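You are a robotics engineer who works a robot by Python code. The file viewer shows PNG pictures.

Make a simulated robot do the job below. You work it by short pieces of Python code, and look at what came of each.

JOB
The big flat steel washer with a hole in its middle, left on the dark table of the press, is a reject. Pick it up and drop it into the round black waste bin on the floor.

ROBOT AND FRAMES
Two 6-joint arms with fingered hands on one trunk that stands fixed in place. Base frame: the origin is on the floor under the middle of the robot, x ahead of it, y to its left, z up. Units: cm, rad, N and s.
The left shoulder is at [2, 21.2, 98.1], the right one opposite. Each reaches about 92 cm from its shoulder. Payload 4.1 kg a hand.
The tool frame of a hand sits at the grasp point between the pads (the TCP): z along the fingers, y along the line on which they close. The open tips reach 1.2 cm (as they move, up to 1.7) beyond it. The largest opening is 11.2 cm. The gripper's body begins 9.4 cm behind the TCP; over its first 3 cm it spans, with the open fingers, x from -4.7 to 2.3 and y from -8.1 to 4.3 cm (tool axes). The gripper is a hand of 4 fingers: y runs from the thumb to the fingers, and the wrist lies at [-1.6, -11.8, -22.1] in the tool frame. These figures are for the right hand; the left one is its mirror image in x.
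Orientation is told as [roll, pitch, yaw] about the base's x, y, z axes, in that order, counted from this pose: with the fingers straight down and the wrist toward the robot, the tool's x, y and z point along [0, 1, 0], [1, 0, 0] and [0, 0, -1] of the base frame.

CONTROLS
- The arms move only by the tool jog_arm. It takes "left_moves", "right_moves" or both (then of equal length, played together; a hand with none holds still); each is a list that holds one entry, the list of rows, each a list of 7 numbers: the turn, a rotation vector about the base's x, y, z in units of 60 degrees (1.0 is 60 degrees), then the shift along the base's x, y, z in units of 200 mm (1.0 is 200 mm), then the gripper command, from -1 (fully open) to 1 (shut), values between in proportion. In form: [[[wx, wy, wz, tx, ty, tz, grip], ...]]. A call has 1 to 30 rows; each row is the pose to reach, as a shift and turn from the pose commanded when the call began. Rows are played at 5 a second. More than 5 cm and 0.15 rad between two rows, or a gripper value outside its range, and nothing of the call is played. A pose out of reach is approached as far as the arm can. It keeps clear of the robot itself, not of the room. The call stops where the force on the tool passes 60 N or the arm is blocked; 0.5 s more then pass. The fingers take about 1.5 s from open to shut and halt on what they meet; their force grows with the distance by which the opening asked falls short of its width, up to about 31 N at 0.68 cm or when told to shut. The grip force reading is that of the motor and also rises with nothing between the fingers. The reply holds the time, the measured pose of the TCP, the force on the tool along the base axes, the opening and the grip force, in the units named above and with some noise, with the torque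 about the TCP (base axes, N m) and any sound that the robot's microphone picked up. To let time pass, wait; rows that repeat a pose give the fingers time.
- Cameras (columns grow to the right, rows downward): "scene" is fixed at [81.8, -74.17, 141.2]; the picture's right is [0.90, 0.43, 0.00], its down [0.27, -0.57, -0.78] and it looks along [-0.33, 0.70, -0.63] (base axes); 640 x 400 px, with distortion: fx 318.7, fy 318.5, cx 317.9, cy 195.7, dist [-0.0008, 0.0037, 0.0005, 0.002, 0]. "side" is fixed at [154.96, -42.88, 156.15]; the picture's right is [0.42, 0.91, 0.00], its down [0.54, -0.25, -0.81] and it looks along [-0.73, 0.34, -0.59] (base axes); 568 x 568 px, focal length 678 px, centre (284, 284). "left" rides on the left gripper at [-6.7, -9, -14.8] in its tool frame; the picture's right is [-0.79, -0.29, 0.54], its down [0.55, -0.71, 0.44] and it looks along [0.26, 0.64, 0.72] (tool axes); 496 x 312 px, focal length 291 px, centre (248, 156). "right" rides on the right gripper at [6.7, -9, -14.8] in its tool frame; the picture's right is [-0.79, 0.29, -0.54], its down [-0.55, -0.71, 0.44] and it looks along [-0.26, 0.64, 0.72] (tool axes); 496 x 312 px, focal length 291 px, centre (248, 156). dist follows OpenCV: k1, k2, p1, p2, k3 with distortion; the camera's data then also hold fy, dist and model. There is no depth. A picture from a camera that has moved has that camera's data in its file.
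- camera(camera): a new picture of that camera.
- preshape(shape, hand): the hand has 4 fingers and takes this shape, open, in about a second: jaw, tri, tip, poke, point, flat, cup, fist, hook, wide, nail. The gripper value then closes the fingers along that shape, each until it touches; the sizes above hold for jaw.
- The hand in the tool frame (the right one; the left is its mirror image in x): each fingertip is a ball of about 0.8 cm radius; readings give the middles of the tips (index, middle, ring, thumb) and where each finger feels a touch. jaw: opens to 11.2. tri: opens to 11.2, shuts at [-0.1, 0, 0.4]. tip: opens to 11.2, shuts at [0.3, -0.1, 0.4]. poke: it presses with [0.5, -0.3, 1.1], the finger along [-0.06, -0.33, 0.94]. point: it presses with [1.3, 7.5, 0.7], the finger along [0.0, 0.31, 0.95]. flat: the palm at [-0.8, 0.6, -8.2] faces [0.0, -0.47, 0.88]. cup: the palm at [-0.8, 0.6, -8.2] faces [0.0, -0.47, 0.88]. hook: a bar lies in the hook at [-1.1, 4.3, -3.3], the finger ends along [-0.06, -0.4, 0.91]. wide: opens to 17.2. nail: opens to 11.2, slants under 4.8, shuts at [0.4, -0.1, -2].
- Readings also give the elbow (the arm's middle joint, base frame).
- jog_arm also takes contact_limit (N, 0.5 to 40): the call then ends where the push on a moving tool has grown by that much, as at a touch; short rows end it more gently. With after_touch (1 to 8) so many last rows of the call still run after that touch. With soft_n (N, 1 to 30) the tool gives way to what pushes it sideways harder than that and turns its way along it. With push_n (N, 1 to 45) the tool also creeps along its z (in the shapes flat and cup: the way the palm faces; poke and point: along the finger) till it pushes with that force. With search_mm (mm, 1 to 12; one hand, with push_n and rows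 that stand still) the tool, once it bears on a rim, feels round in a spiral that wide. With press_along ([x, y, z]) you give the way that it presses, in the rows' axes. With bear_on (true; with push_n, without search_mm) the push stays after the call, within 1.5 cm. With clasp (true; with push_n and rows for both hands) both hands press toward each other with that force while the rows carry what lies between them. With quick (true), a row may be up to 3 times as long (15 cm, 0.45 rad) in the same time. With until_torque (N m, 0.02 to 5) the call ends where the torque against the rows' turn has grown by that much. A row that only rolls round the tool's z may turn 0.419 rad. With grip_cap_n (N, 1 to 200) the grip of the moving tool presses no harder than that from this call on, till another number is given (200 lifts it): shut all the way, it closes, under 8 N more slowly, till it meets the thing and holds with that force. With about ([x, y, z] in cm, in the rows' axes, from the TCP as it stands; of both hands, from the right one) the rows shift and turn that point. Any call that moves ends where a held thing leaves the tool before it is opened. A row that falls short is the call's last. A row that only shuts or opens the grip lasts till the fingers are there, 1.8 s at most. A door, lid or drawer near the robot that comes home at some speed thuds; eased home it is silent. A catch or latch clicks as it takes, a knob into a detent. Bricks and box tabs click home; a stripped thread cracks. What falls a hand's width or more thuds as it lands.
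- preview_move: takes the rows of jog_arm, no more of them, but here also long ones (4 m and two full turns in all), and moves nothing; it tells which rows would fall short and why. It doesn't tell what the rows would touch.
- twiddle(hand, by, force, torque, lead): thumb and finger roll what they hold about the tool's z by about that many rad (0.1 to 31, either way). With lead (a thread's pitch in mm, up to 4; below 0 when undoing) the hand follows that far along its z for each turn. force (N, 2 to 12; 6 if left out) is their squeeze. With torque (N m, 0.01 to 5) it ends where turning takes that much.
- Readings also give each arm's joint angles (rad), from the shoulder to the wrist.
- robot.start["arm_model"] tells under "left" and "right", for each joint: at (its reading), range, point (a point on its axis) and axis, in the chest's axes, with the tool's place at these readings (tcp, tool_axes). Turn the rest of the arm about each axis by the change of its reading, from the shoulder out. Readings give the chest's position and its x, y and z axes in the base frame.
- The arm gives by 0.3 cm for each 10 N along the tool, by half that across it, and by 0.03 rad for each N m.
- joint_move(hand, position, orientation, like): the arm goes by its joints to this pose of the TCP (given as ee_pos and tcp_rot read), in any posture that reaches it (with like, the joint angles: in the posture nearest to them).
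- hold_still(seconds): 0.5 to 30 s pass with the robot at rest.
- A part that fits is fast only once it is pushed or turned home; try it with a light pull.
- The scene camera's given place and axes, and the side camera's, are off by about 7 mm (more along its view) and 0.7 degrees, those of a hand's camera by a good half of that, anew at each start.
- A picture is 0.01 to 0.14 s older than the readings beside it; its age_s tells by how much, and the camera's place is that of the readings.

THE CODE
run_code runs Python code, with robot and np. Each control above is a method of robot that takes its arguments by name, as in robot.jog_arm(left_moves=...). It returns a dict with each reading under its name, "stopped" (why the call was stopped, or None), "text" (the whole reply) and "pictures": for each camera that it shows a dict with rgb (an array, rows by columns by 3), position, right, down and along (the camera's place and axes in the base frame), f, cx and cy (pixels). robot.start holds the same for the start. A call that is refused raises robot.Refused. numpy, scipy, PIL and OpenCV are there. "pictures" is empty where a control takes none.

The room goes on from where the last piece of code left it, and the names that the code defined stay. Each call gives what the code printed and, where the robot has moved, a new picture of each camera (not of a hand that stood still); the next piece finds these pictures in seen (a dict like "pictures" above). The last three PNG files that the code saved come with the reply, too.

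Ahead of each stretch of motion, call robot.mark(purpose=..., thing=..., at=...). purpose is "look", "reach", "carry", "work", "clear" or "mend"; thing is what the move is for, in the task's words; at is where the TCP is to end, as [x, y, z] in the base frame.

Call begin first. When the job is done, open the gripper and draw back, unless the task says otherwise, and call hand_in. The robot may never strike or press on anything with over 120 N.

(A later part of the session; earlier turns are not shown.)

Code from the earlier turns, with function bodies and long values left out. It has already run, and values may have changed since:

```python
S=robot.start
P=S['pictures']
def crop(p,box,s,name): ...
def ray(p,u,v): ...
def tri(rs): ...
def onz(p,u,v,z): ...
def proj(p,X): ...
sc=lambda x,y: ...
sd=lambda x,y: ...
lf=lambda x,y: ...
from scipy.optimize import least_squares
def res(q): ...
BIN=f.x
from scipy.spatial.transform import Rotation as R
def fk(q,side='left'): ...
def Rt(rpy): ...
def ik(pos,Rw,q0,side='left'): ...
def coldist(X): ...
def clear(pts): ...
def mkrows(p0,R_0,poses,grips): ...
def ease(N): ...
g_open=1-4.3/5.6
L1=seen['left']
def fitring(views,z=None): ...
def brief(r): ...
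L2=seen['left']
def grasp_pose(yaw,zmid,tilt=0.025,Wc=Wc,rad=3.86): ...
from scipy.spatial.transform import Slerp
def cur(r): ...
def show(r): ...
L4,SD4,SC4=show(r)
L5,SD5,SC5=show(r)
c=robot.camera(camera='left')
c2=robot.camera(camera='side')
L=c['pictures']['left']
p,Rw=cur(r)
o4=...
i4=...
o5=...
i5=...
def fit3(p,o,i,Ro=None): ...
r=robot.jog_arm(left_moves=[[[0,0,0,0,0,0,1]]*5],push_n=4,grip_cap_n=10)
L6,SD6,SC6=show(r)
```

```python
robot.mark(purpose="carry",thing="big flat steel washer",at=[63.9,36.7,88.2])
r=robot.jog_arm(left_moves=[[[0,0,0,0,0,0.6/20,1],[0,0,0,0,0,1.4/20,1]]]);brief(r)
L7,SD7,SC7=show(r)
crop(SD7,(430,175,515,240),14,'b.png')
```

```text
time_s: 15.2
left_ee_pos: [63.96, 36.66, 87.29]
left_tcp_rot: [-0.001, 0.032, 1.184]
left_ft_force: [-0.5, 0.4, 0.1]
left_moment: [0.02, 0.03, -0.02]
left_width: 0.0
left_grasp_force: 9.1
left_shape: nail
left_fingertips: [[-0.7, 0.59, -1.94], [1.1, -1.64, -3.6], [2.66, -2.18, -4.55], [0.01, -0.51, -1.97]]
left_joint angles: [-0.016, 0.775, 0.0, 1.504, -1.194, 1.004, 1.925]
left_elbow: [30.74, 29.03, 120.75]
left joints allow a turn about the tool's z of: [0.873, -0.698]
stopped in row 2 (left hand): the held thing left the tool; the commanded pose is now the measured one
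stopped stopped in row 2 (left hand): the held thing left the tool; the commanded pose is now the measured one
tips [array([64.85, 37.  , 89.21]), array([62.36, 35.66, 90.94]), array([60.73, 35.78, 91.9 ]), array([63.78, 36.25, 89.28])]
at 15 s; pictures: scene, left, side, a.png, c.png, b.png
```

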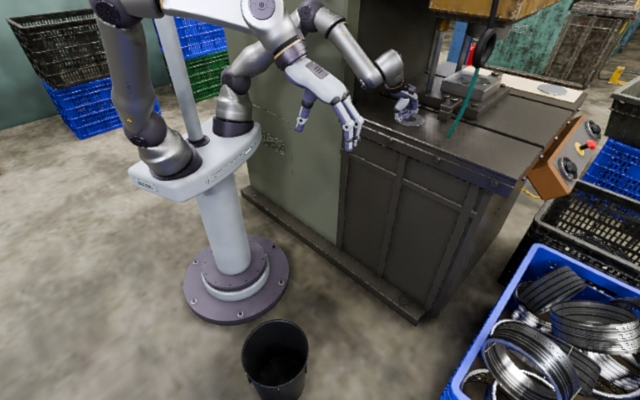

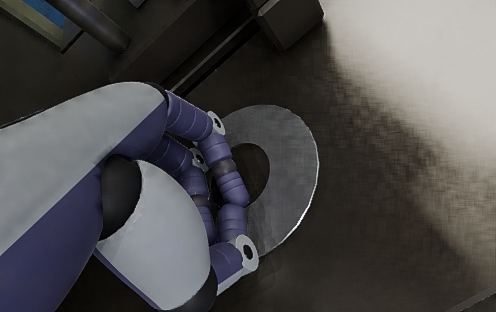

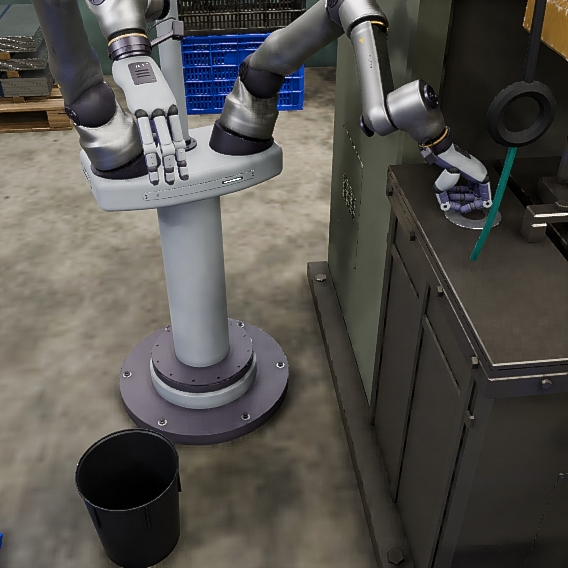

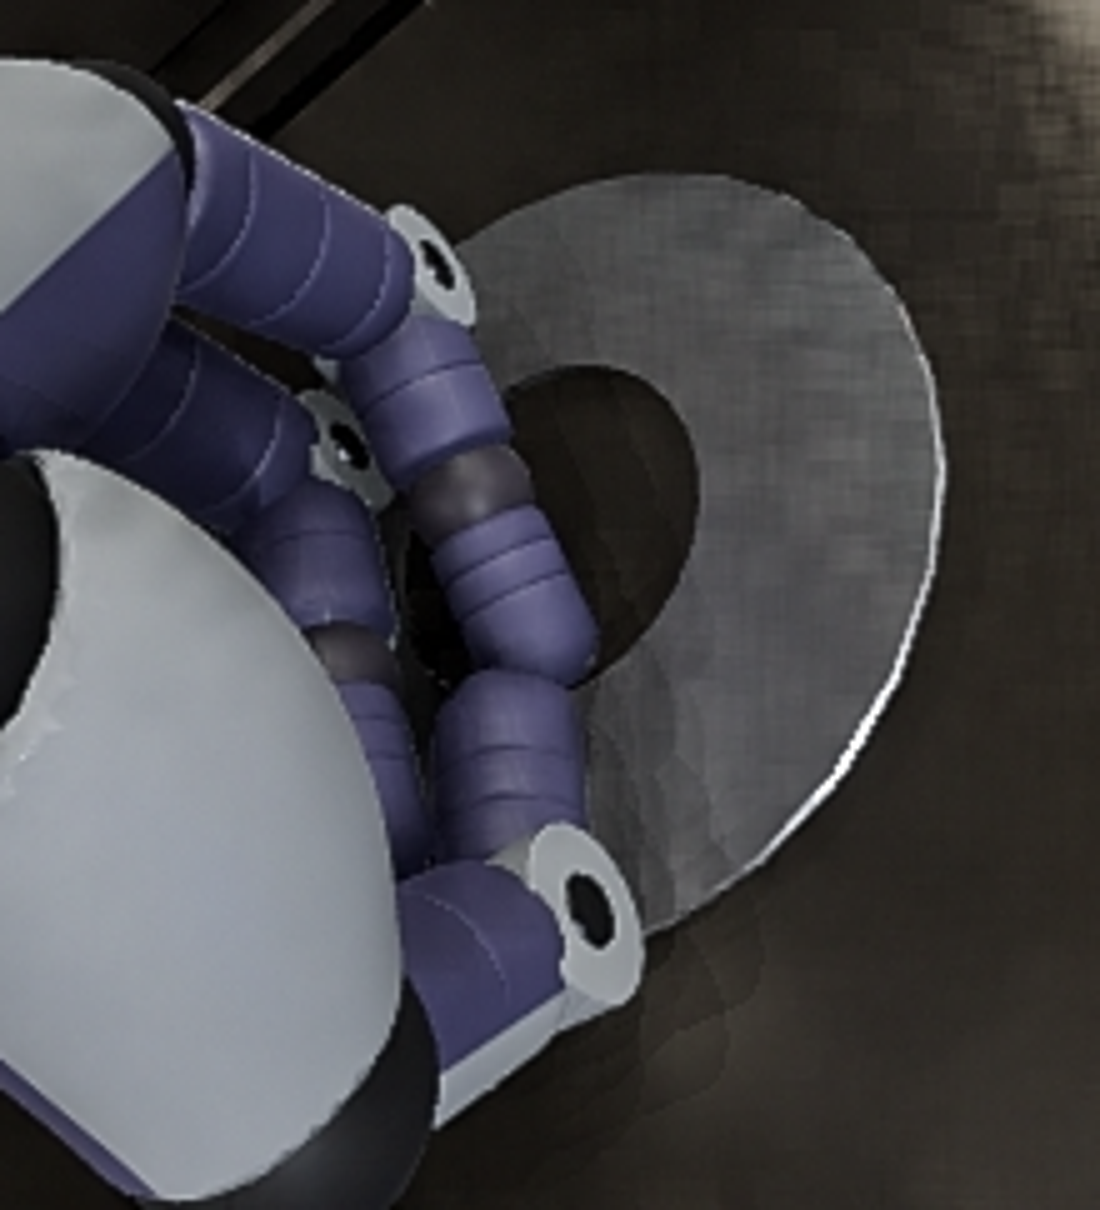

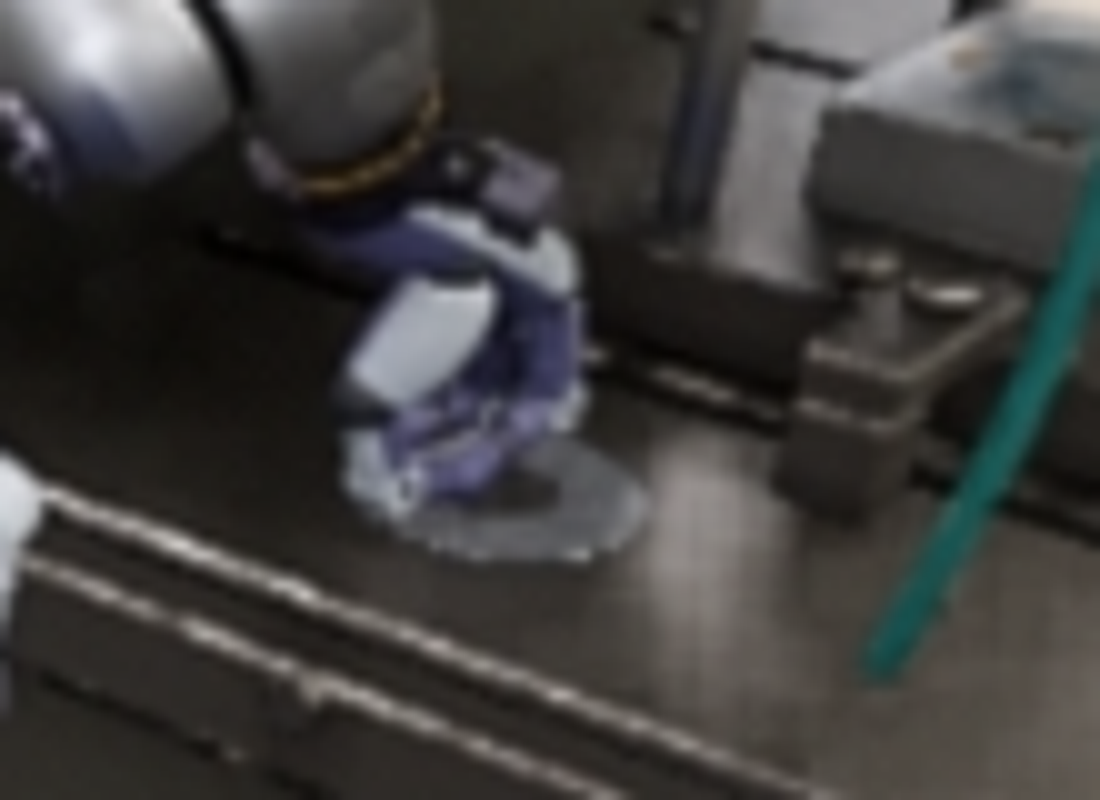

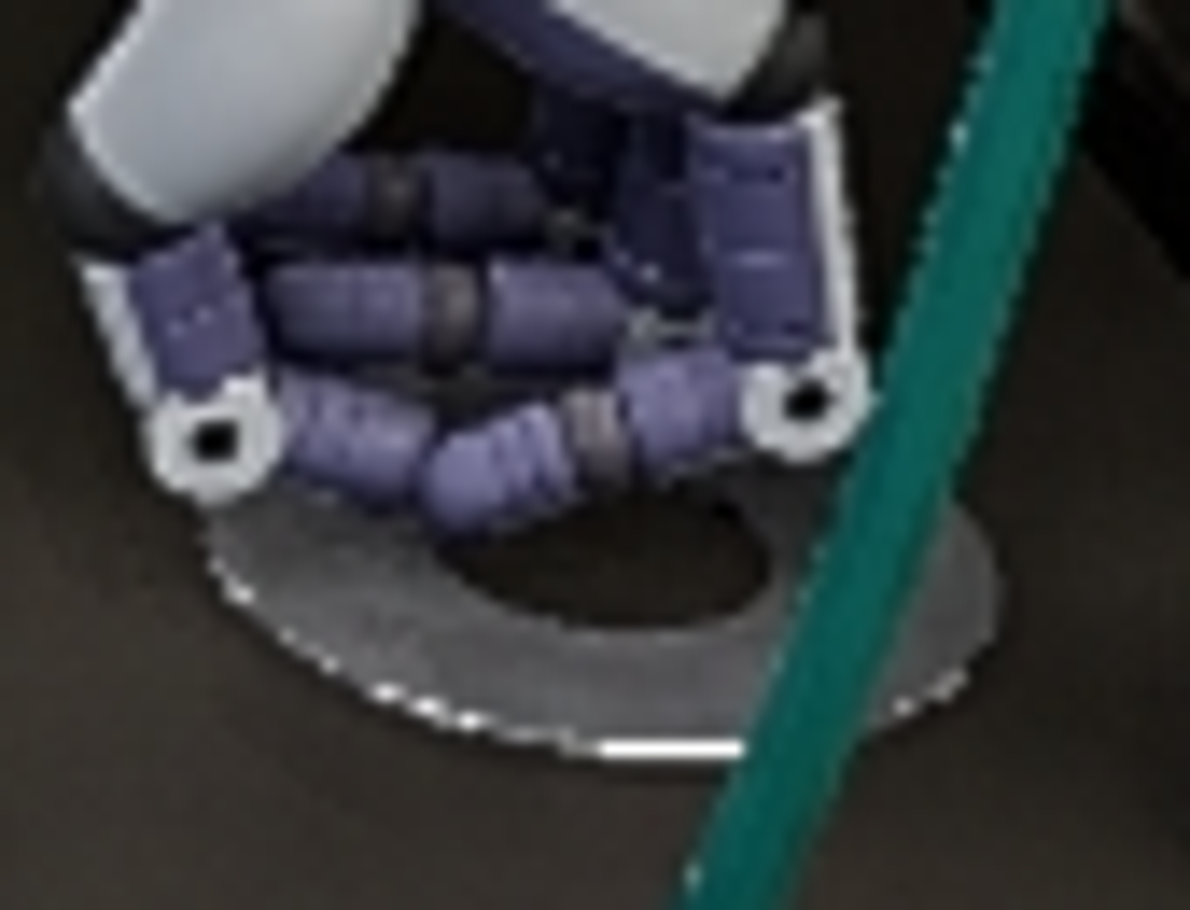

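```python
o7=[(130+x/5,70+y/5) for x,y in [(460,243),(560,190),(680,173),(780,194),(860,250),(920,345),(945,470),(930,590),(895,690),(835,785),(765,863),(700,908),(645,935)]]
i7=[(130+x/5,70+y/5) for x,y in [(508,388),(550,370),(595,365),(655,390),(690,440),(699,500),(680,580),(635,648),(590,682)]]
print(fit3(L7,o7,i7), fitring([(L7,o7,i7)],88.2))
os7=[(430+x/14,175+y/14) for x,y in [(207,535),(240,603),(330,672),(460,727),(600,755),(730,758),(900,715),(965,682),(1002,600),(960,510)]]
is7=[(430+x/14,175+y/14) for x,y in [(440,555),(500,602),(620,632),(720,622),(772,570),(735,505)]]
print(fitring([(SD7,os7,is7)],88.35))
crop(L2,(260,0,496,312),4,'a.png');crop(P['scene'],(355,110,475,190),10,'b.png');crop(P['side'],(380,160,480,330),7,'c.png')
```

```text
([65.382, 38.775, 88.057, 0.008, -0.011, 2.361], np.float64(0.017402280409768243)) (array([65.39, 38.64,  5.38,  2.35, 88.4 ]), np.float64(0.02066329967877609))
(array([65.92, 39.42,  5.52,  2.33, 88.4 ]), np.float64(0.07660184711492775))
at 15 s; pictures: a.png, b.png, c.png
```

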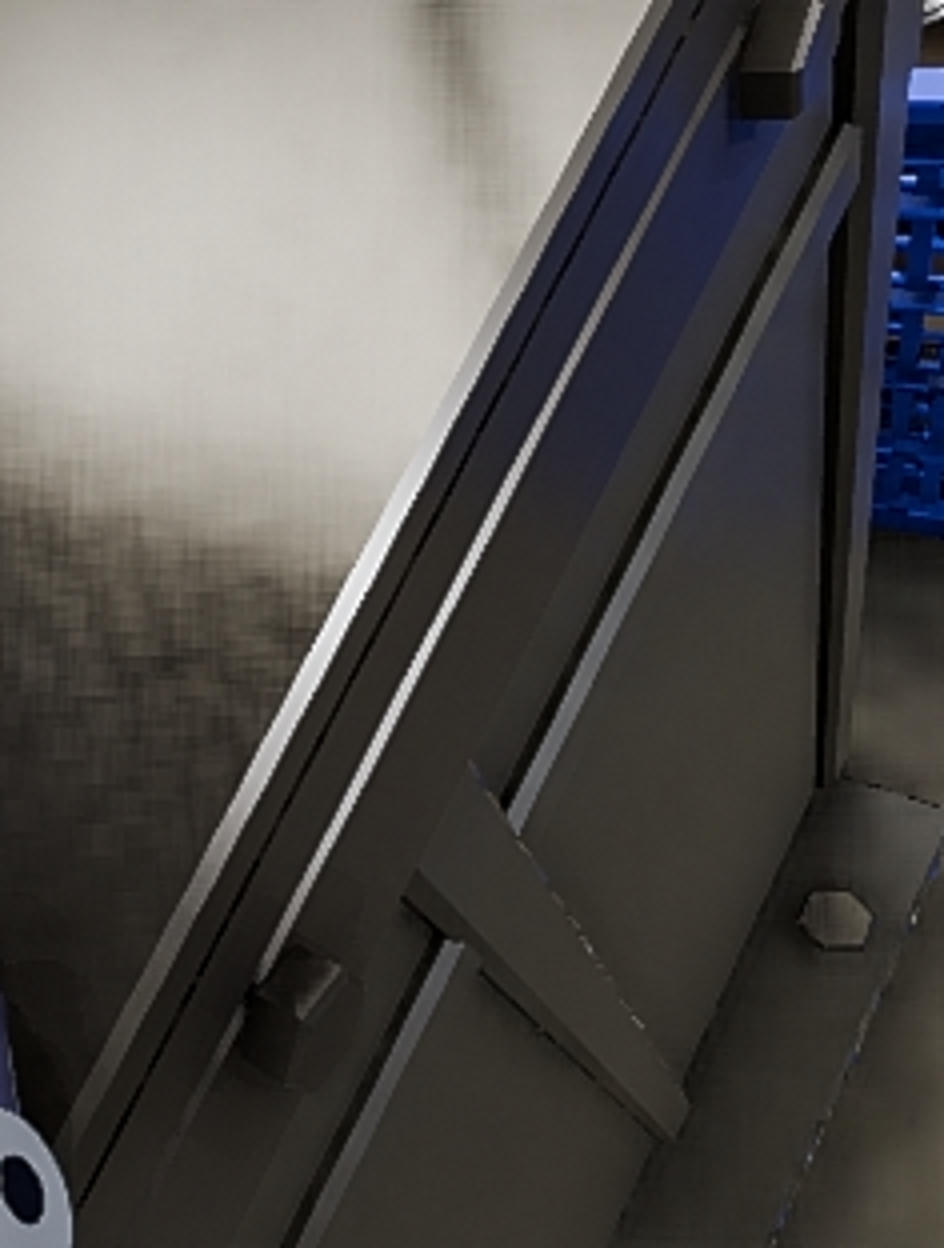

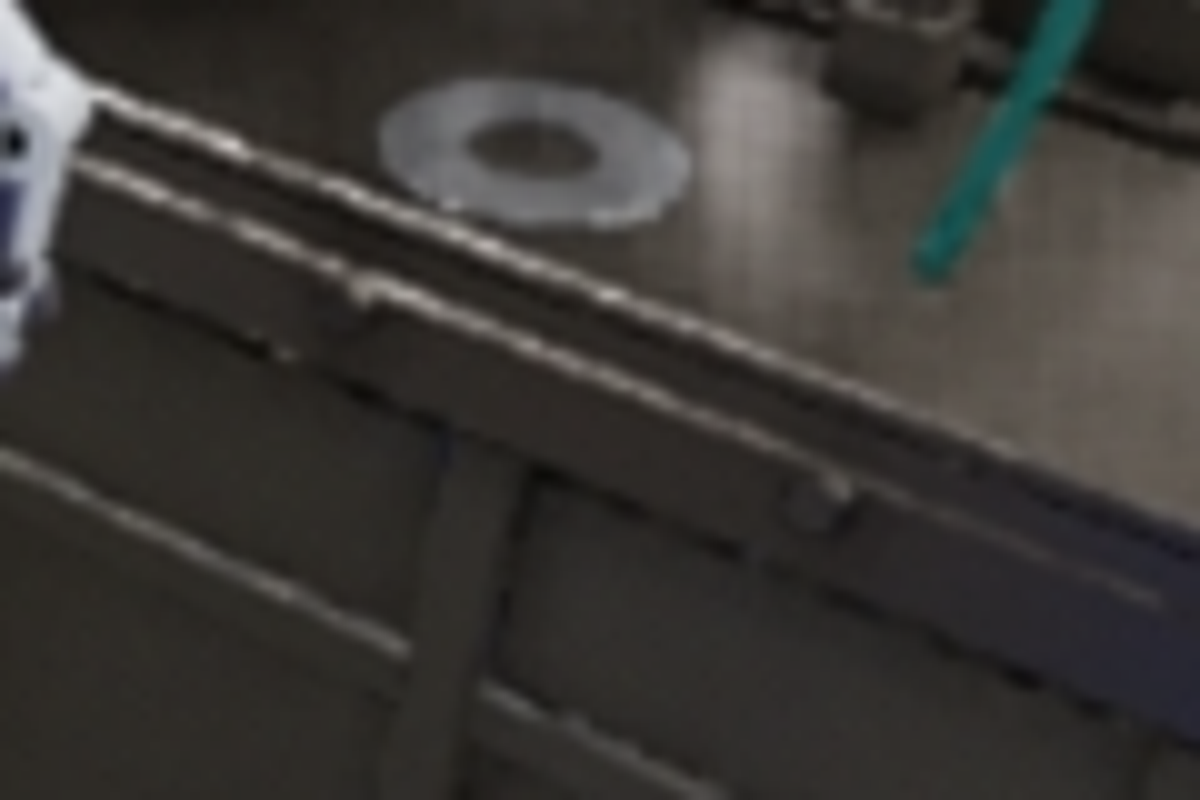

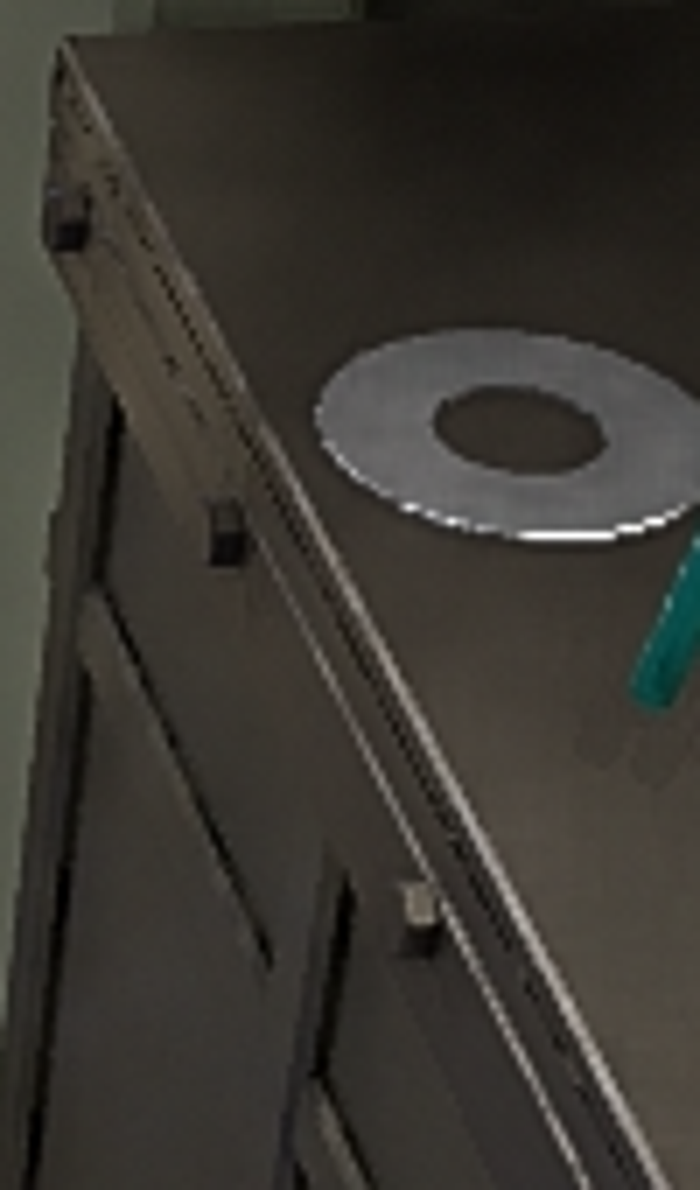

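```python
l2=lambda x,y:(260+x/4,y/4); s0=lambda x,y:(355+x/10,110+y/10); d0=lambda x,y:(380+x/7,160+y/7)
E=np.array([onz(L2,*l2(*q),87.9) for q in [(648,0),(525,245),(345,580),(205,850),(70,1110)]]);print('top edge',E)
E1=np.array([onz(L1,190+x/6,120+y/6,87.9) for x,y in[(957,558),(808,850),(662,1148)]]);print(E1)
ed=E[0]-E[-1];ed/=np.linalg.norm(ed);e=ed[:2];n=np.array([-e[1],e[0]]);print(e,n,np.degrees(np.arctan2(n[1],n[0])))
E0=E[2][:2]
en=lambda X:np.array([(X[:2]-E0)@e,(X[:2]-E0)@n,X[2]])
print([en(x) for x in E],[en(x) for x in E1])
def line_tri(views):
    A=[];b=[]
    for p,(uu,vv) in views:
        o,d=ray(p,uu,vv);o2=en(o)[1:];d2=np.array([d[:2]@n,d[2]]);nn=np.array([-d2[1],d2[0]]);nn/=np.linalg.norm(nn);A.append(nn);b.append(nn@o2)
    return np.linalg.lstsq(np.array(A),np.array(b),rcond=None)[0]
print('chamfer',line_tri([(L2,l2(358,580)),(P['scene'],s0(610,293))]))
print('2nd line',line_tri([(L2,l2(460,580)),(P['scene'],s0(530,345))]))
print('bottom',line_tri([(L2,l2(560,585)),(P['scene'],s0(530,465))]))
for a_,b_,c_ in [((310,1020),(345,310),(228,535)),((775,75),(818,505),(420,920))]:
    X,er=tri([ray(L2,*l2(*a_)),ray(P['scene'],*s0(*b_)),ray(P['side'],*d0(*c_))]);print('bolt',X,en(X),er)
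print('washer (hand cam frame)',en(np.array([65.38,38.72,88.2])),'first',en(np.array([66.23,33.9,88.2])))
```

```text
top edge [[76.6  23.64 87.9 ]
 [72.46 24.94 87.9 ]
 [67.25 26.74 87.9 ]
 [63.36 28.01 87.9 ]
 [59.86 29.16 87.9 ]]
[[65.57 27.22 87.9 ]
 [62.11 28.39 87.9 ]
 [58.78 29.45 87.9 ]]
[ 0.95 -0.31] [0.31 0.95] 71.74486465781773
[array([ 9.85, -0.01, 87.9 ]), array([ 5.51, -0.07, 87.9 ]), array([ 0. ,  0. , 87.9]), array([-4.09, -0.01, 87.9 ]), array([-7.78, -0.01, 87.9 ])] [array([-1.75, -0.07, 87.9 ]), array([-5.4 , -0.04, 87.9 ]), array([-8.89, -0.08, 87.9 ])]
chamfer [-0.63 88.85]
2nd line [-0.6  85.89]
bottom [-0.43 81.35]
bolt [61.98 28.03 84.14] [-5.41 -0.42 84.14] [0.42, 0.31, 0.44]
bolt [79.17 22.58 83.82] [12.62 -0.22 83.82] [0.45, 0.23, 0.3]
washer (hand cam frame) [-5.53 10.79 88.2 ] first [-3.21  6.48 88.2 ]
at 15 s; pictures: none, as the robot has not moved
```

```python
E0t=E0+np.array([0.2,-0.03])          # edge point with the hand camera's offset taken out
xy=lambda a,b:E0t+a*e+b*n
ent=lambda X:np.array([(np.array(X)[:2]-E0t)@e,(np.array(X)[:2]-E0t)@n])
Wc=np.array([65.58,38.82]);Wt=xy(-1.3,1.6)
dd=(Wt-Wc)/np.linalg.norm(Wt-Wc);print(ent(Wc),Wt,dd)
pc,Rc=cur(r)
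nail=np.array([-0.91,2.61,-1.03]);tnail=np.array([-0.11,-2.69,-0.85])
pn=np.r_[Wc+1.35*dd-(Rc@nail)[:2],86.98]
print(pn,'thumb nail from centre',np.linalg.norm((pn+Rc@tnail)[:2]-Wc))
robot.mark(purpose="mend",thing="big flat steel washer",at=[float(x) for x in pn])
ss=[0.0,0.2,0.55,0.9,1,1,1];zs=[87.75,87.85,87.85,87.8,87.6,87.2,86.98];gs=[1,0.7,0.4,g_open,g_open,g_open,g_open]
poses=[(np.r_[(pc+(pn-pc)*s)[:2],z_],Rc) for s,z_ in zip(ss,zs)]
r=robot.jog_arm(left_moves=[mkrows(pc,Rc,poses,gs)]);brief(r)
L8,SD8,SC8=show(r)
```

```text
[-5.57 10.92] [66.72 28.64] [ 0.11 -0.99]
[63.89 35.37 86.98] thumb nail from centre 6.490908062824646
time_s: 16.9
left_ee_pos: [63.94, 35.48, 87.01]
left_tcp_rot: [-0.001, 0.032, 1.184]
left_ft_force: [0.5, -0.5, 0.4]
left_moment: [0.03, -0.01, 0.01]
left_width: 4.28
left_grasp_force: 0.1
left_shape: nail
left_fingertips: [[-0.95, 2.78, -2.07], [1.17, -1.63, -3.42], [2.66, -2.18, -4.55], [-0.09, -2.87, -1.73]]
left_touch: [[-1.29, 2.64, -1.07], -, -, -]
left_joint angles: [-0.035, 0.78, 0.0, 1.517, -1.197, 1.011, 1.953]
left_elbow: [30.7, 28.79, 120.97]
left joints allow a turn about the tool's z of: [1.047, -0.698]
stopped None
tips [array([65.89, 37.76, 88.99]), array([62.28, 34.52, 90.48]), array([60.71, 34.6 , 91.62]), array([62.96, 32.84, 88.83])]
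at 17 s; pictures: scene, left, side, a.png, b.png, c.png
```

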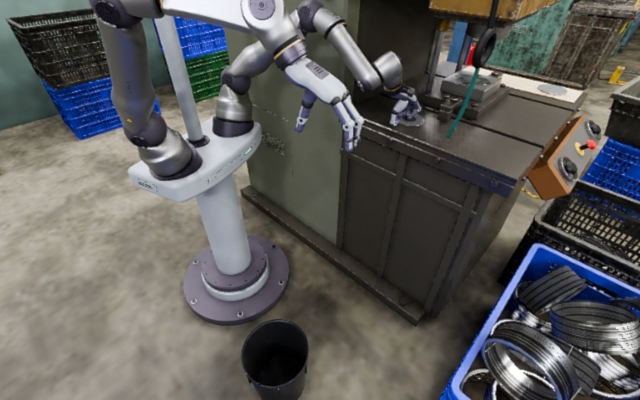

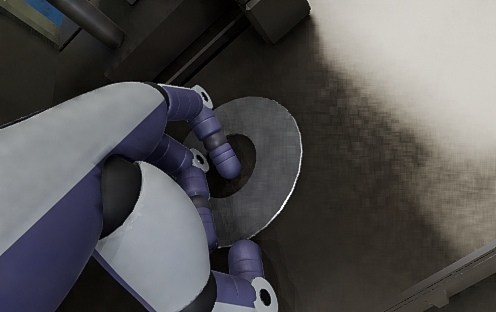

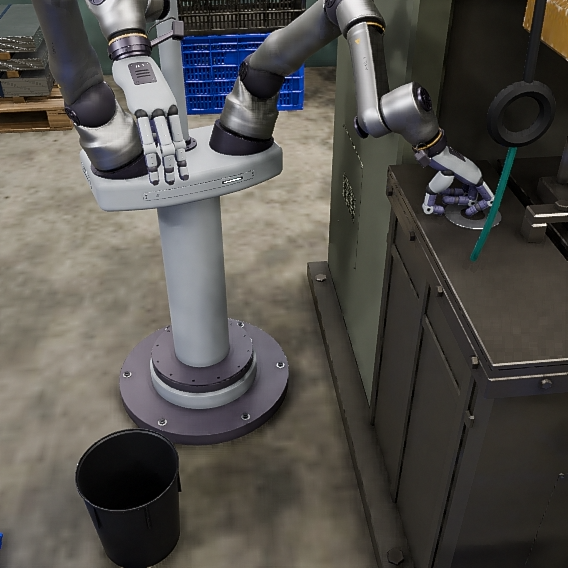

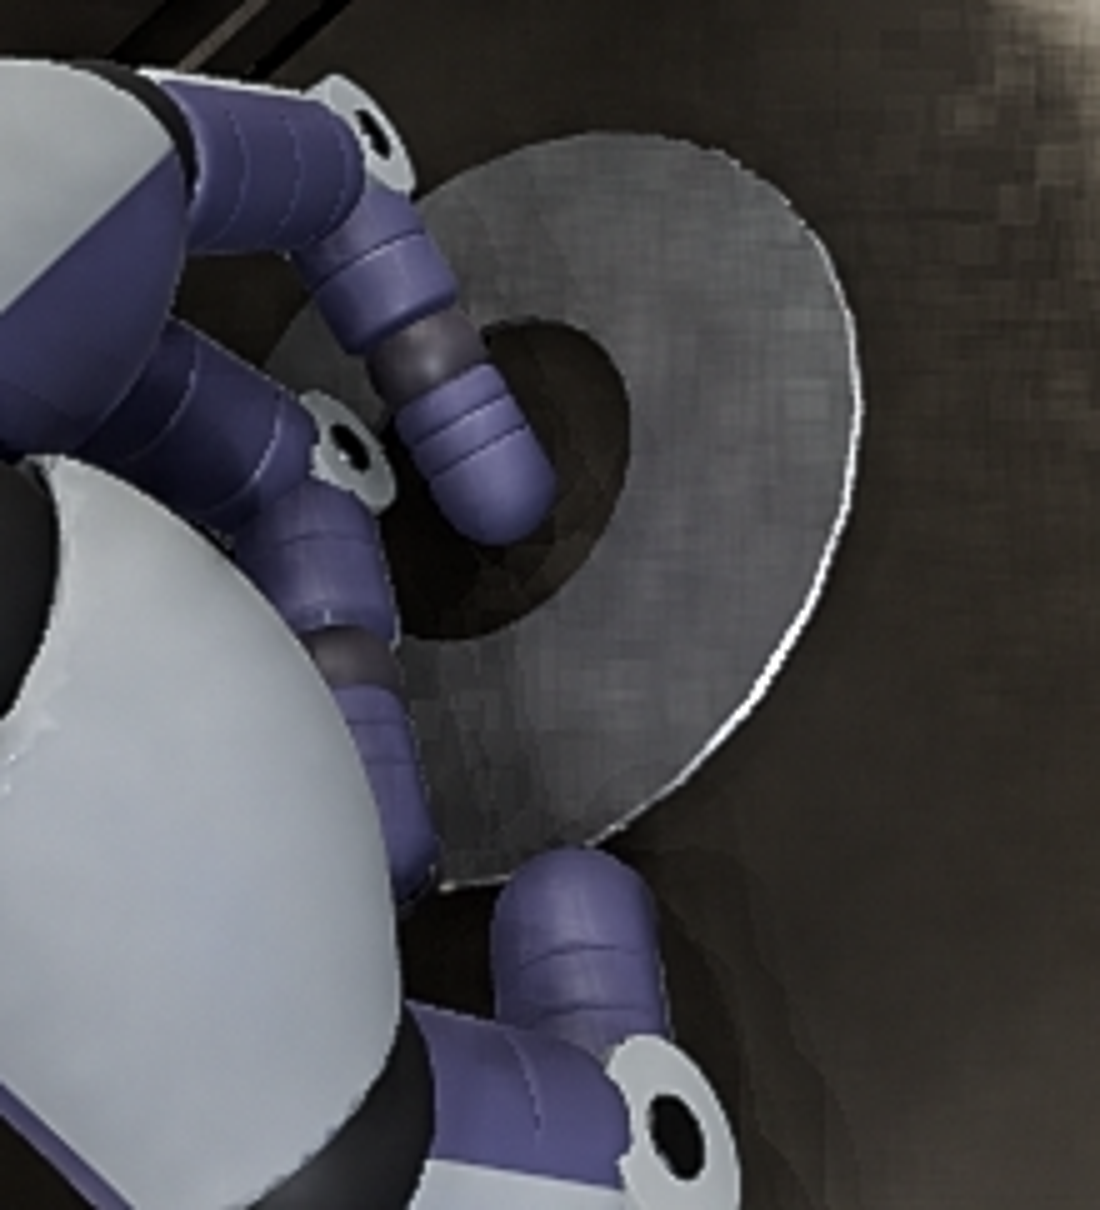

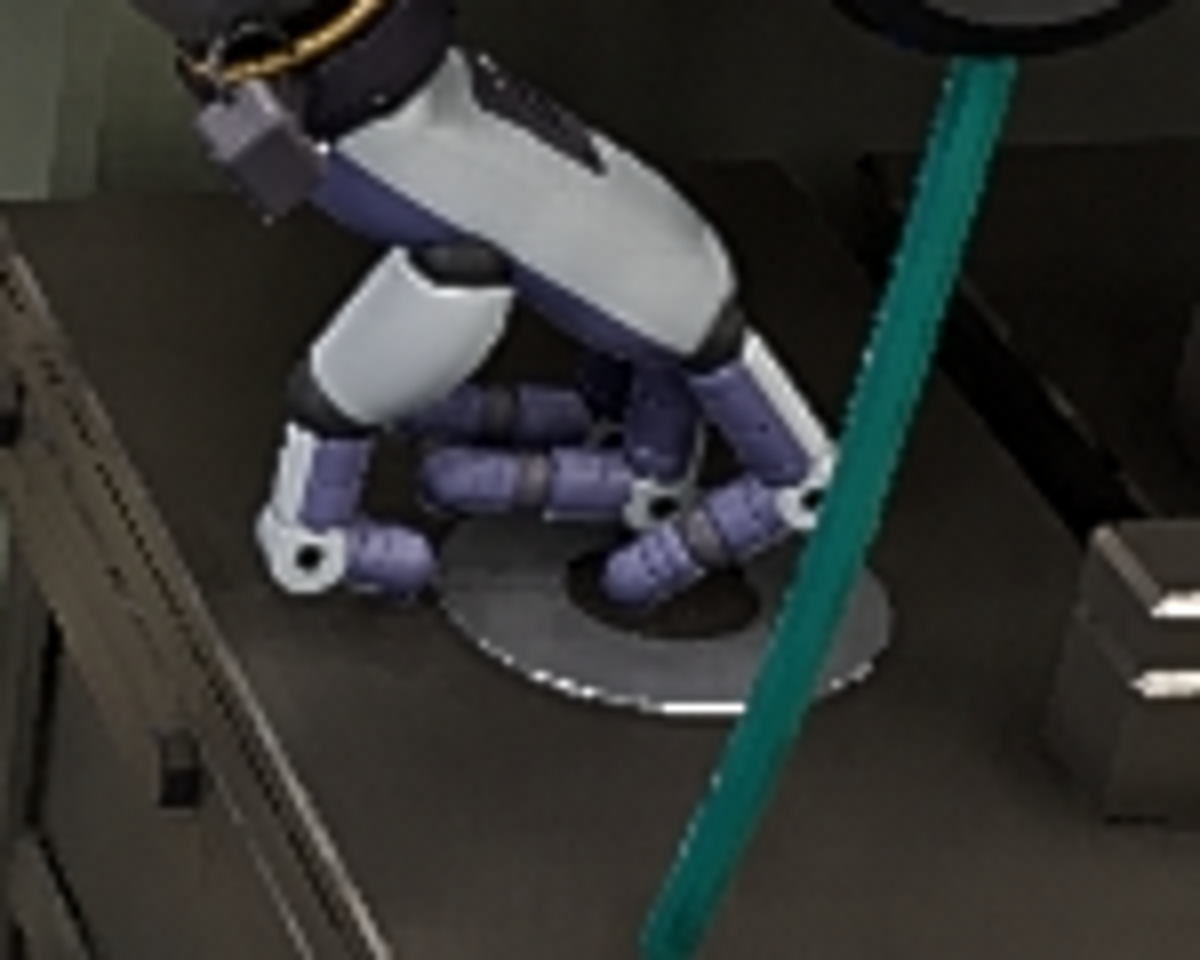

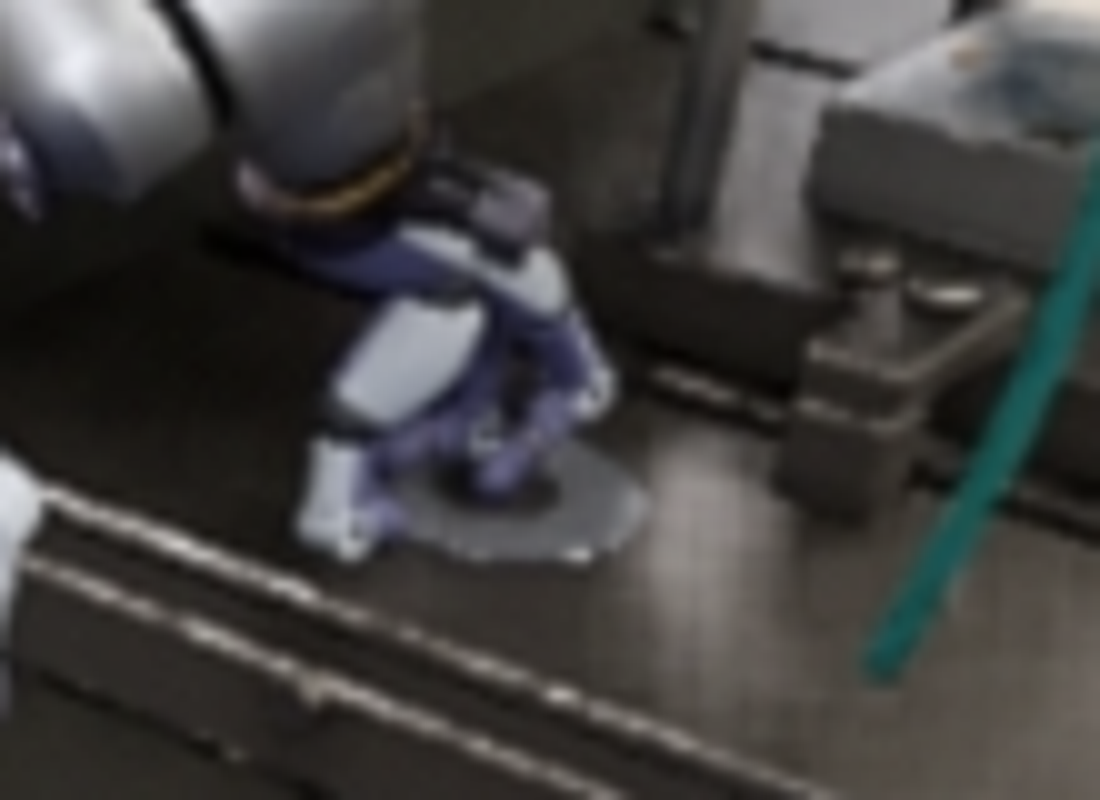

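```python
qr0=np.array(S['arm_model']['right']['at'])
pr0=np.array(r['right_ee_pos']);Rr0=Rt(r['right_tcp_rot'])
for pitch in (-90,-80):
  for psi in (72,60,50,40):
    Rp=Rt([0,np.radians(pitch),np.radians(psi)])
    pp=np.r_[xy(-1.3,-2.3),88.05]-Rp@[0,0,0.35]
    sl=Slerp([0,1],R.from_matrix([Rr0,Rp]));q=qr0;mx=0;me=0;j6=9
    ppre=pp-Rp@[0,0,7]
    for s in np.linspace(0,1,21)[1:]:
        q2,err=ik(pr0+(ppre-pr0)*s,sl(s).as_matrix(),q,'right');mx=max(mx,np.abs(q2-q).max());me=max(me,err);q=q2;j6=min(j6,abs(q[5]))
    qa=q
    q,err=ik(pp,Rp,q,'right');pts=fk(q,'right')[2]
    print(pitch,psi,'maxstep',round(mx,2),'err',round(me,2),round(err,2),'minj6',round(j6,2),qa,q,'elbow',pts[3],'wrist',pts[5])
for pitch in (0,-15,15,30):
 for yaw in (0,-15,20):
  for z in (50,45,40):
    q,err=ik(np.r_[BIN[:2],z],Rt([0,np.radians(pitch),np.radians(yaw)]),[0,1.5,0,1.2,0,0.3,0],'right');print(pitch,yaw,z,round(err,2),q)
```

```text
-90 72 maxstep 1.02 err 30.26 28.67 minj6 0.01 [-0.67  1.43  0.    1.61 -2.86  1.76  3.  ] [-0.69  1.58  0.    1.22 -2.86  1.53  3.  ] elbow [ 30.58   2.5  102.67] wrist [37.83 23.99 84.26]
-90 60 maxstep 0.83 err 24.41 23.41 minj6 0.1 [-0.66  1.46  0.    1.63 -2.86  1.86  3.  ] [-0.67  1.59  0.    1.24 -2.86  1.6   3.  ] elbow [ 31.07   2.05 101.78] wrist [38.08 23.09 82.77]
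-90 50 maxstep 0.69 err 19.57 19.18 minj6 0.18 [-0.64  1.49  0.    1.62 -2.86  1.92  3.  ] [-0.65  1.61  0.    1.24 -2.86  1.66  3.  ] elbow [ 31.49   1.62 101.03] wrist [38.39 22.34 81.62]
-90 40 maxstep 0.59 err 14.89 15.15 minj6 0.27 [-0.63  1.52  0.    1.61 -2.86  1.97  3.  ] [-0.63  1.63  0.    1.21 -2.86  1.68  2.94] elbow [ 31.78   1.34 100.18] wrist [39.05 22.01 80.86]
-80 72 maxstep 1.19 err 29.46 28.13 minj6 0.02 [-0.67  1.29  0.    1.75 -2.86  1.59  3.  ] [-0.69  1.43  0.    1.41 -2.86  1.4   3.  ] elbow [ 30.8    0.67 107.65] wrist [37.25 21.67 88.4 ]
-80 60 maxstep 1.07 err 23.58 22.81 minj6 0.04 [-0.66  1.33  0.    1.77 -2.86  1.7   3.  ] [-0.67  1.46  0.    1.41 -2.86  1.46  2.97] elbow [ 31.34   0.38 106.62] wrist [37.73 21.07 87.01]
-80 50 maxstep 0.69 err 18.71 18.41 minj6 0.17 [-0.65  1.36  0.    1.77 -2.86  1.77  3.  ] [-0.65  1.48  0.    1.39 -2.86  1.49  2.92] elbow [ 31.76   0.14 105.73] wrist [38.34 20.71 86.05]
-80 40 maxstep 0.52 err 13.9 14.05 minj6 0.26 [-0.64  1.38  0.    1.74 -2.86  1.8   2.94] [-0.63  1.5   0.    1.36 -2.86  1.53  2.87] elbow [ 32.14  -0.04 104.65] wrist [38.98 20.43 84.96]
0 0 50 0.0 [ 0.42  1.25  0.    1.99  0.   -0.82 -0.54]
0 0 45 0.0 [ 0.47  1.38  0.    1.87 -0.03 -0.82 -0.55]
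0 0 40 0.0 [ 0.51  1.5   0.    1.72 -0.07 -0.8  -0.55]
0 -15 50 0.0 [ 0.36  1.28  0.    1.97  0.24 -0.91 -0.44]
0 -15 45 0.0 [ 0.4   1.41  0.    1.84  0.21 -0.91 -0.45]
0 -15 40 0.0 [ 0.44  1.53  0.    1.69  0.17 -0.88 -0.46]
0 20 50 0.0 [ 0.5   1.21  0.    1.98 -0.34 -0.65 -0.63]
0 20 45 0.0 [ 0.54  1.34  0.    1.85 -0.38 -0.65 -0.63]
0 20 40 0.0 [ 0.58  1.47  0.    1.71 -0.42 -0.64 -0.62]
-15 0 50 0.0 [ 0.53  1.34  0.    2.09 -0.23 -1.24 -0.52]
-15 0 45 0.0 [ 0.58  1.47  0.    1.95 -0.27 -1.22 -0.52]
-15 0 40 0.0 [ 0.62  1.59  0.    1.78 -0.31 -1.17 -0.52]
-15 -15 50 0.0 [ 0.41  1.41  0.    2.07  0.07 -1.37 -0.37]
-15 -15 45 0.0 [ 0.46  1.53  0.    1.92  0.03 -1.34 -0.39]
-15 -15 40 0.0 [ 0.5   1.64  0.    1.75 -0.02 -1.29 -0.4 ]
-15 20 50 0.0 [ 0.66  1.28  0.    2.05 -0.63 -0.98 -0.59]
-15 20 45 0.0 [ 0.7   1.4   0.    1.9  -0.67 -0.96 -0.59]
-15 20 40 0.0 [ 0.73  1.53  0.    1.74 -0.72 -0.93 -0.56]
15 0 50 0.0 [ 0.37  1.21  0.    1.73  0.52 -0.33 -0.98]
15 0 45 0.0 [ 0.4   1.34  0.    1.62  0.45 -0.34 -0.93]
15 0 40 0.0 [ 0.43  1.47  0.    1.48  0.42 -0.33 -0.93]
15 -15 50 0.0 [ 0.35  1.22  0.    1.72  0.71 -0.41 -0.89]
15 -15 45 0.0 [ 0.39  1.35  0.    1.6   0.64 -0.42 -0.86]
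15 -15 40 0.0 [ 0.42  1.48  0.    1.46  0.62 -0.4  -0.87]
15 20 50 0.0 [ 0.38  1.21  0.    1.73  0.25 -0.22 -1.05]
15 20 45 0.0 [ 0.42  1.33  0.    1.63  0.17 -0.23 -1.  ]
15 20 40 0.0 [ 0.45  1.46  0.    1.49  0.11 -0.23 -0.98]
30 0 50 0.0 [ 0.5   1.21  0.    1.81 -2.16  0.29  1.62]
30 0 45 0.0 [ 0.53  1.34  0.    1.69 -2.2   0.29  1.63]
30 0 40 0.0 [ 0.56  1.47  0.    1.54 -2.2   0.28  1.6 ]
30 -15 50 0.0 [ 0.51  1.21  0.    1.83 -2.17  0.33  1.89]
30 -15 45 0.0 [ 0.54  1.33  0.    1.7  -2.22  0.33  1.9 ]
30 -15 40 0.0 [ 0.57  1.47  0.    1.55 -2.22  0.31  1.87]
30 20 50 0.0 [ 0.48  1.22  0.    1.8  -2.1   0.25  1.24]
30 20 45 0.0 [ 0.52  1.34  0.    1.68 -2.15  0.25  1.25]
30 20 40 0.0 [ 0.55  1.48  0.    1.53 -2.13  0.24  1.2 ]
at 17 s; pictures: none, as the robot has not moved
```

```python
rng=np.random.default_rng(0)
def allik(p,Rw,side):
    sols=[]
    for j5 in (-2,-0.7,0.7,2):
        for j6 in (-1.3,1.3):
            for j7 in (-1.5,1.5):
                q,err=ik(p,Rw,[-0.2,1.0,0,1.6,j5,j6,j7],side)
                if err<0.05 and not any(np.abs(q-s_).max()<0.05 for s_ in sols): sols.append(q)
    return sols
for side in ('right','left'):
 for pitch in (-90,-80):
  for psi in (72,60,45):
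    Rp=Rt([0,np.radians(pitch),np.radians(psi)])
    pp=np.r_[xy(-1.3,-2.3),88.05]-Rp@[0,0,0.35]
    for back in (0,7):
        print(side,pitch,psi,back,allik(pp-Rp@[0,0,back],Rp,side))
```

```text
right -90 72 0 [array([-0.32,  1.85,  0.  ,  0.57, -0.93, -1.45,  0.48])]
right -90 72 7 [array([-0.22,  1.59,  0.  ,  1.14, -1.01, -1.67,  0.25]), array([-0.11,  1.65,  0.  ,  0.64,  2.05,  1.51, -2.48])]
right -90 60 0 [array([-0.39,  1.68,  0.  ,  0.99, -0.7 , -1.55,  0.13]), array([-0.23,  1.73,  0.  ,  0.58,  2.28,  1.36, -2.69])]
right -90 60 7 [array([-0.3 ,  1.52,  0.  ,  1.41, -0.79, -1.76, -0.02]), array([-0.14,  1.55,  0.  ,  1.02,  2.23,  1.57, -2.86])]
right -90 45 0 [array([-0.5 ,  1.64,  0.  ,  1.14, -0.39, -1.62, -0.12])]
right -90 45 7 [array([-0.45,  1.51,  0.  ,  1.55, -0.45, -1.88, -0.23])]
right -80 72 0 [array([-0.32,  1.62,  0.  ,  0.96, -0.98, -1.39,  0.36]), array([-0.22,  1.7 ,  0.  ,  0.41,  1.96,  1.23, -2.32])]
right -80 72 7 [array([-0.22,  1.43,  0.  ,  1.33, -1.05, -1.52,  0.22]), array([-0.13,  1.48,  0.  ,  0.86,  1.96,  1.38, -2.51])]
right -80 60 0 [array([-0.39,  1.53,  0.  ,  1.22, -0.71, -1.43,  0.08]), array([-0.24,  1.57,  0.  ,  0.83,  2.23,  1.25, -2.74])]
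right -80 60 7 [array([-0.32,  1.36,  0.  ,  1.58, -0.77, -1.59, -0.04]), array([-0.16,  1.4 ,  0.  ,  1.2 ,  2.2 ,  1.41, -2.88])]
right -80 45 0 [array([-0.51,  1.5 ,  0.  ,  1.33, -0.35, -1.5 , -0.15])]
right -80 45 7 [array([-0.48,  1.36,  0.  ,  1.71, -0.38, -1.71, -0.22])]
left -90 72 0 []
left -90 72 7 []
left -90 60 0 []
left -90 60 7 []
left -90 45 0 []
left -90 45 7 []
left -80 72 0 []
left -80 72 7 []
left -80 60 0 []
left -80 60 7 []
left -80 45 0 []
left -80 45 7 []
at 17 s; pictures: none, as the robot has not moved
```

```python
pc,Rc=cur(r)
ncur=(pc+Rc@nail)[:2];ntg=Wt+1.95*dd
sh=np.r_[ntg-ncur,0.0];print(sh,ent(ntg))
robot.mark(purpose="work",thing="big flat steel washer",at=[float(x) for x in pc+sh])
rows=[[0,0,0,float(sh[0]*s/20),float(sh[1]*s/20),0.0,g_open] for s in ease(11)]
r=robot.jog_arm(left_moves=[rows]);brief(r)
L9,SD9,SC9=show(r)
crop(SD9,(370,150,510,270),8,'b.png');crop(SC9,(345,80,455,160),10,'c.png')
```

```text
[  1.16 -10.89   0.  ] [-0.49 -0.17]
time_s: 19.4
left_ee_pos: [65.0, 24.41, 86.9]
left_tcp_rot: [-0.001, 0.03, 1.184]
left_ft_force: [-0.6, 1.3, 2.9]
left_moment: [0.02, -0.03, 0.05]
left_width: 4.23
left_grasp_force: 0.0
left_shape: nail
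left_fingertips: [[-0.9, 2.81, -1.9], [1.17, -1.63, -3.42], [2.66, -2.18, -4.55], [-0.09, -2.87, -1.73]]
left_touch: [[-1.32, 2.56, -1.12], -, -, -]
left_joint angles: [-0.22, 0.885, 0.0, 1.429, -1.114, 1.129, 2.035]
left_elbow: [32.35, 22.07, 119.94]
left joints allow a turn about the tool's z of: [1.222, -0.698]
stopped None
tips [array([66.91, 26.73, 88.72]), array([63.34, 23.44, 90.37]), array([61.76, 23.52, 91.51]), array([64.02, 21.77, 88.72])]
at 19 s; pictures: scene, left, side, a.png, b.png, c.png
```

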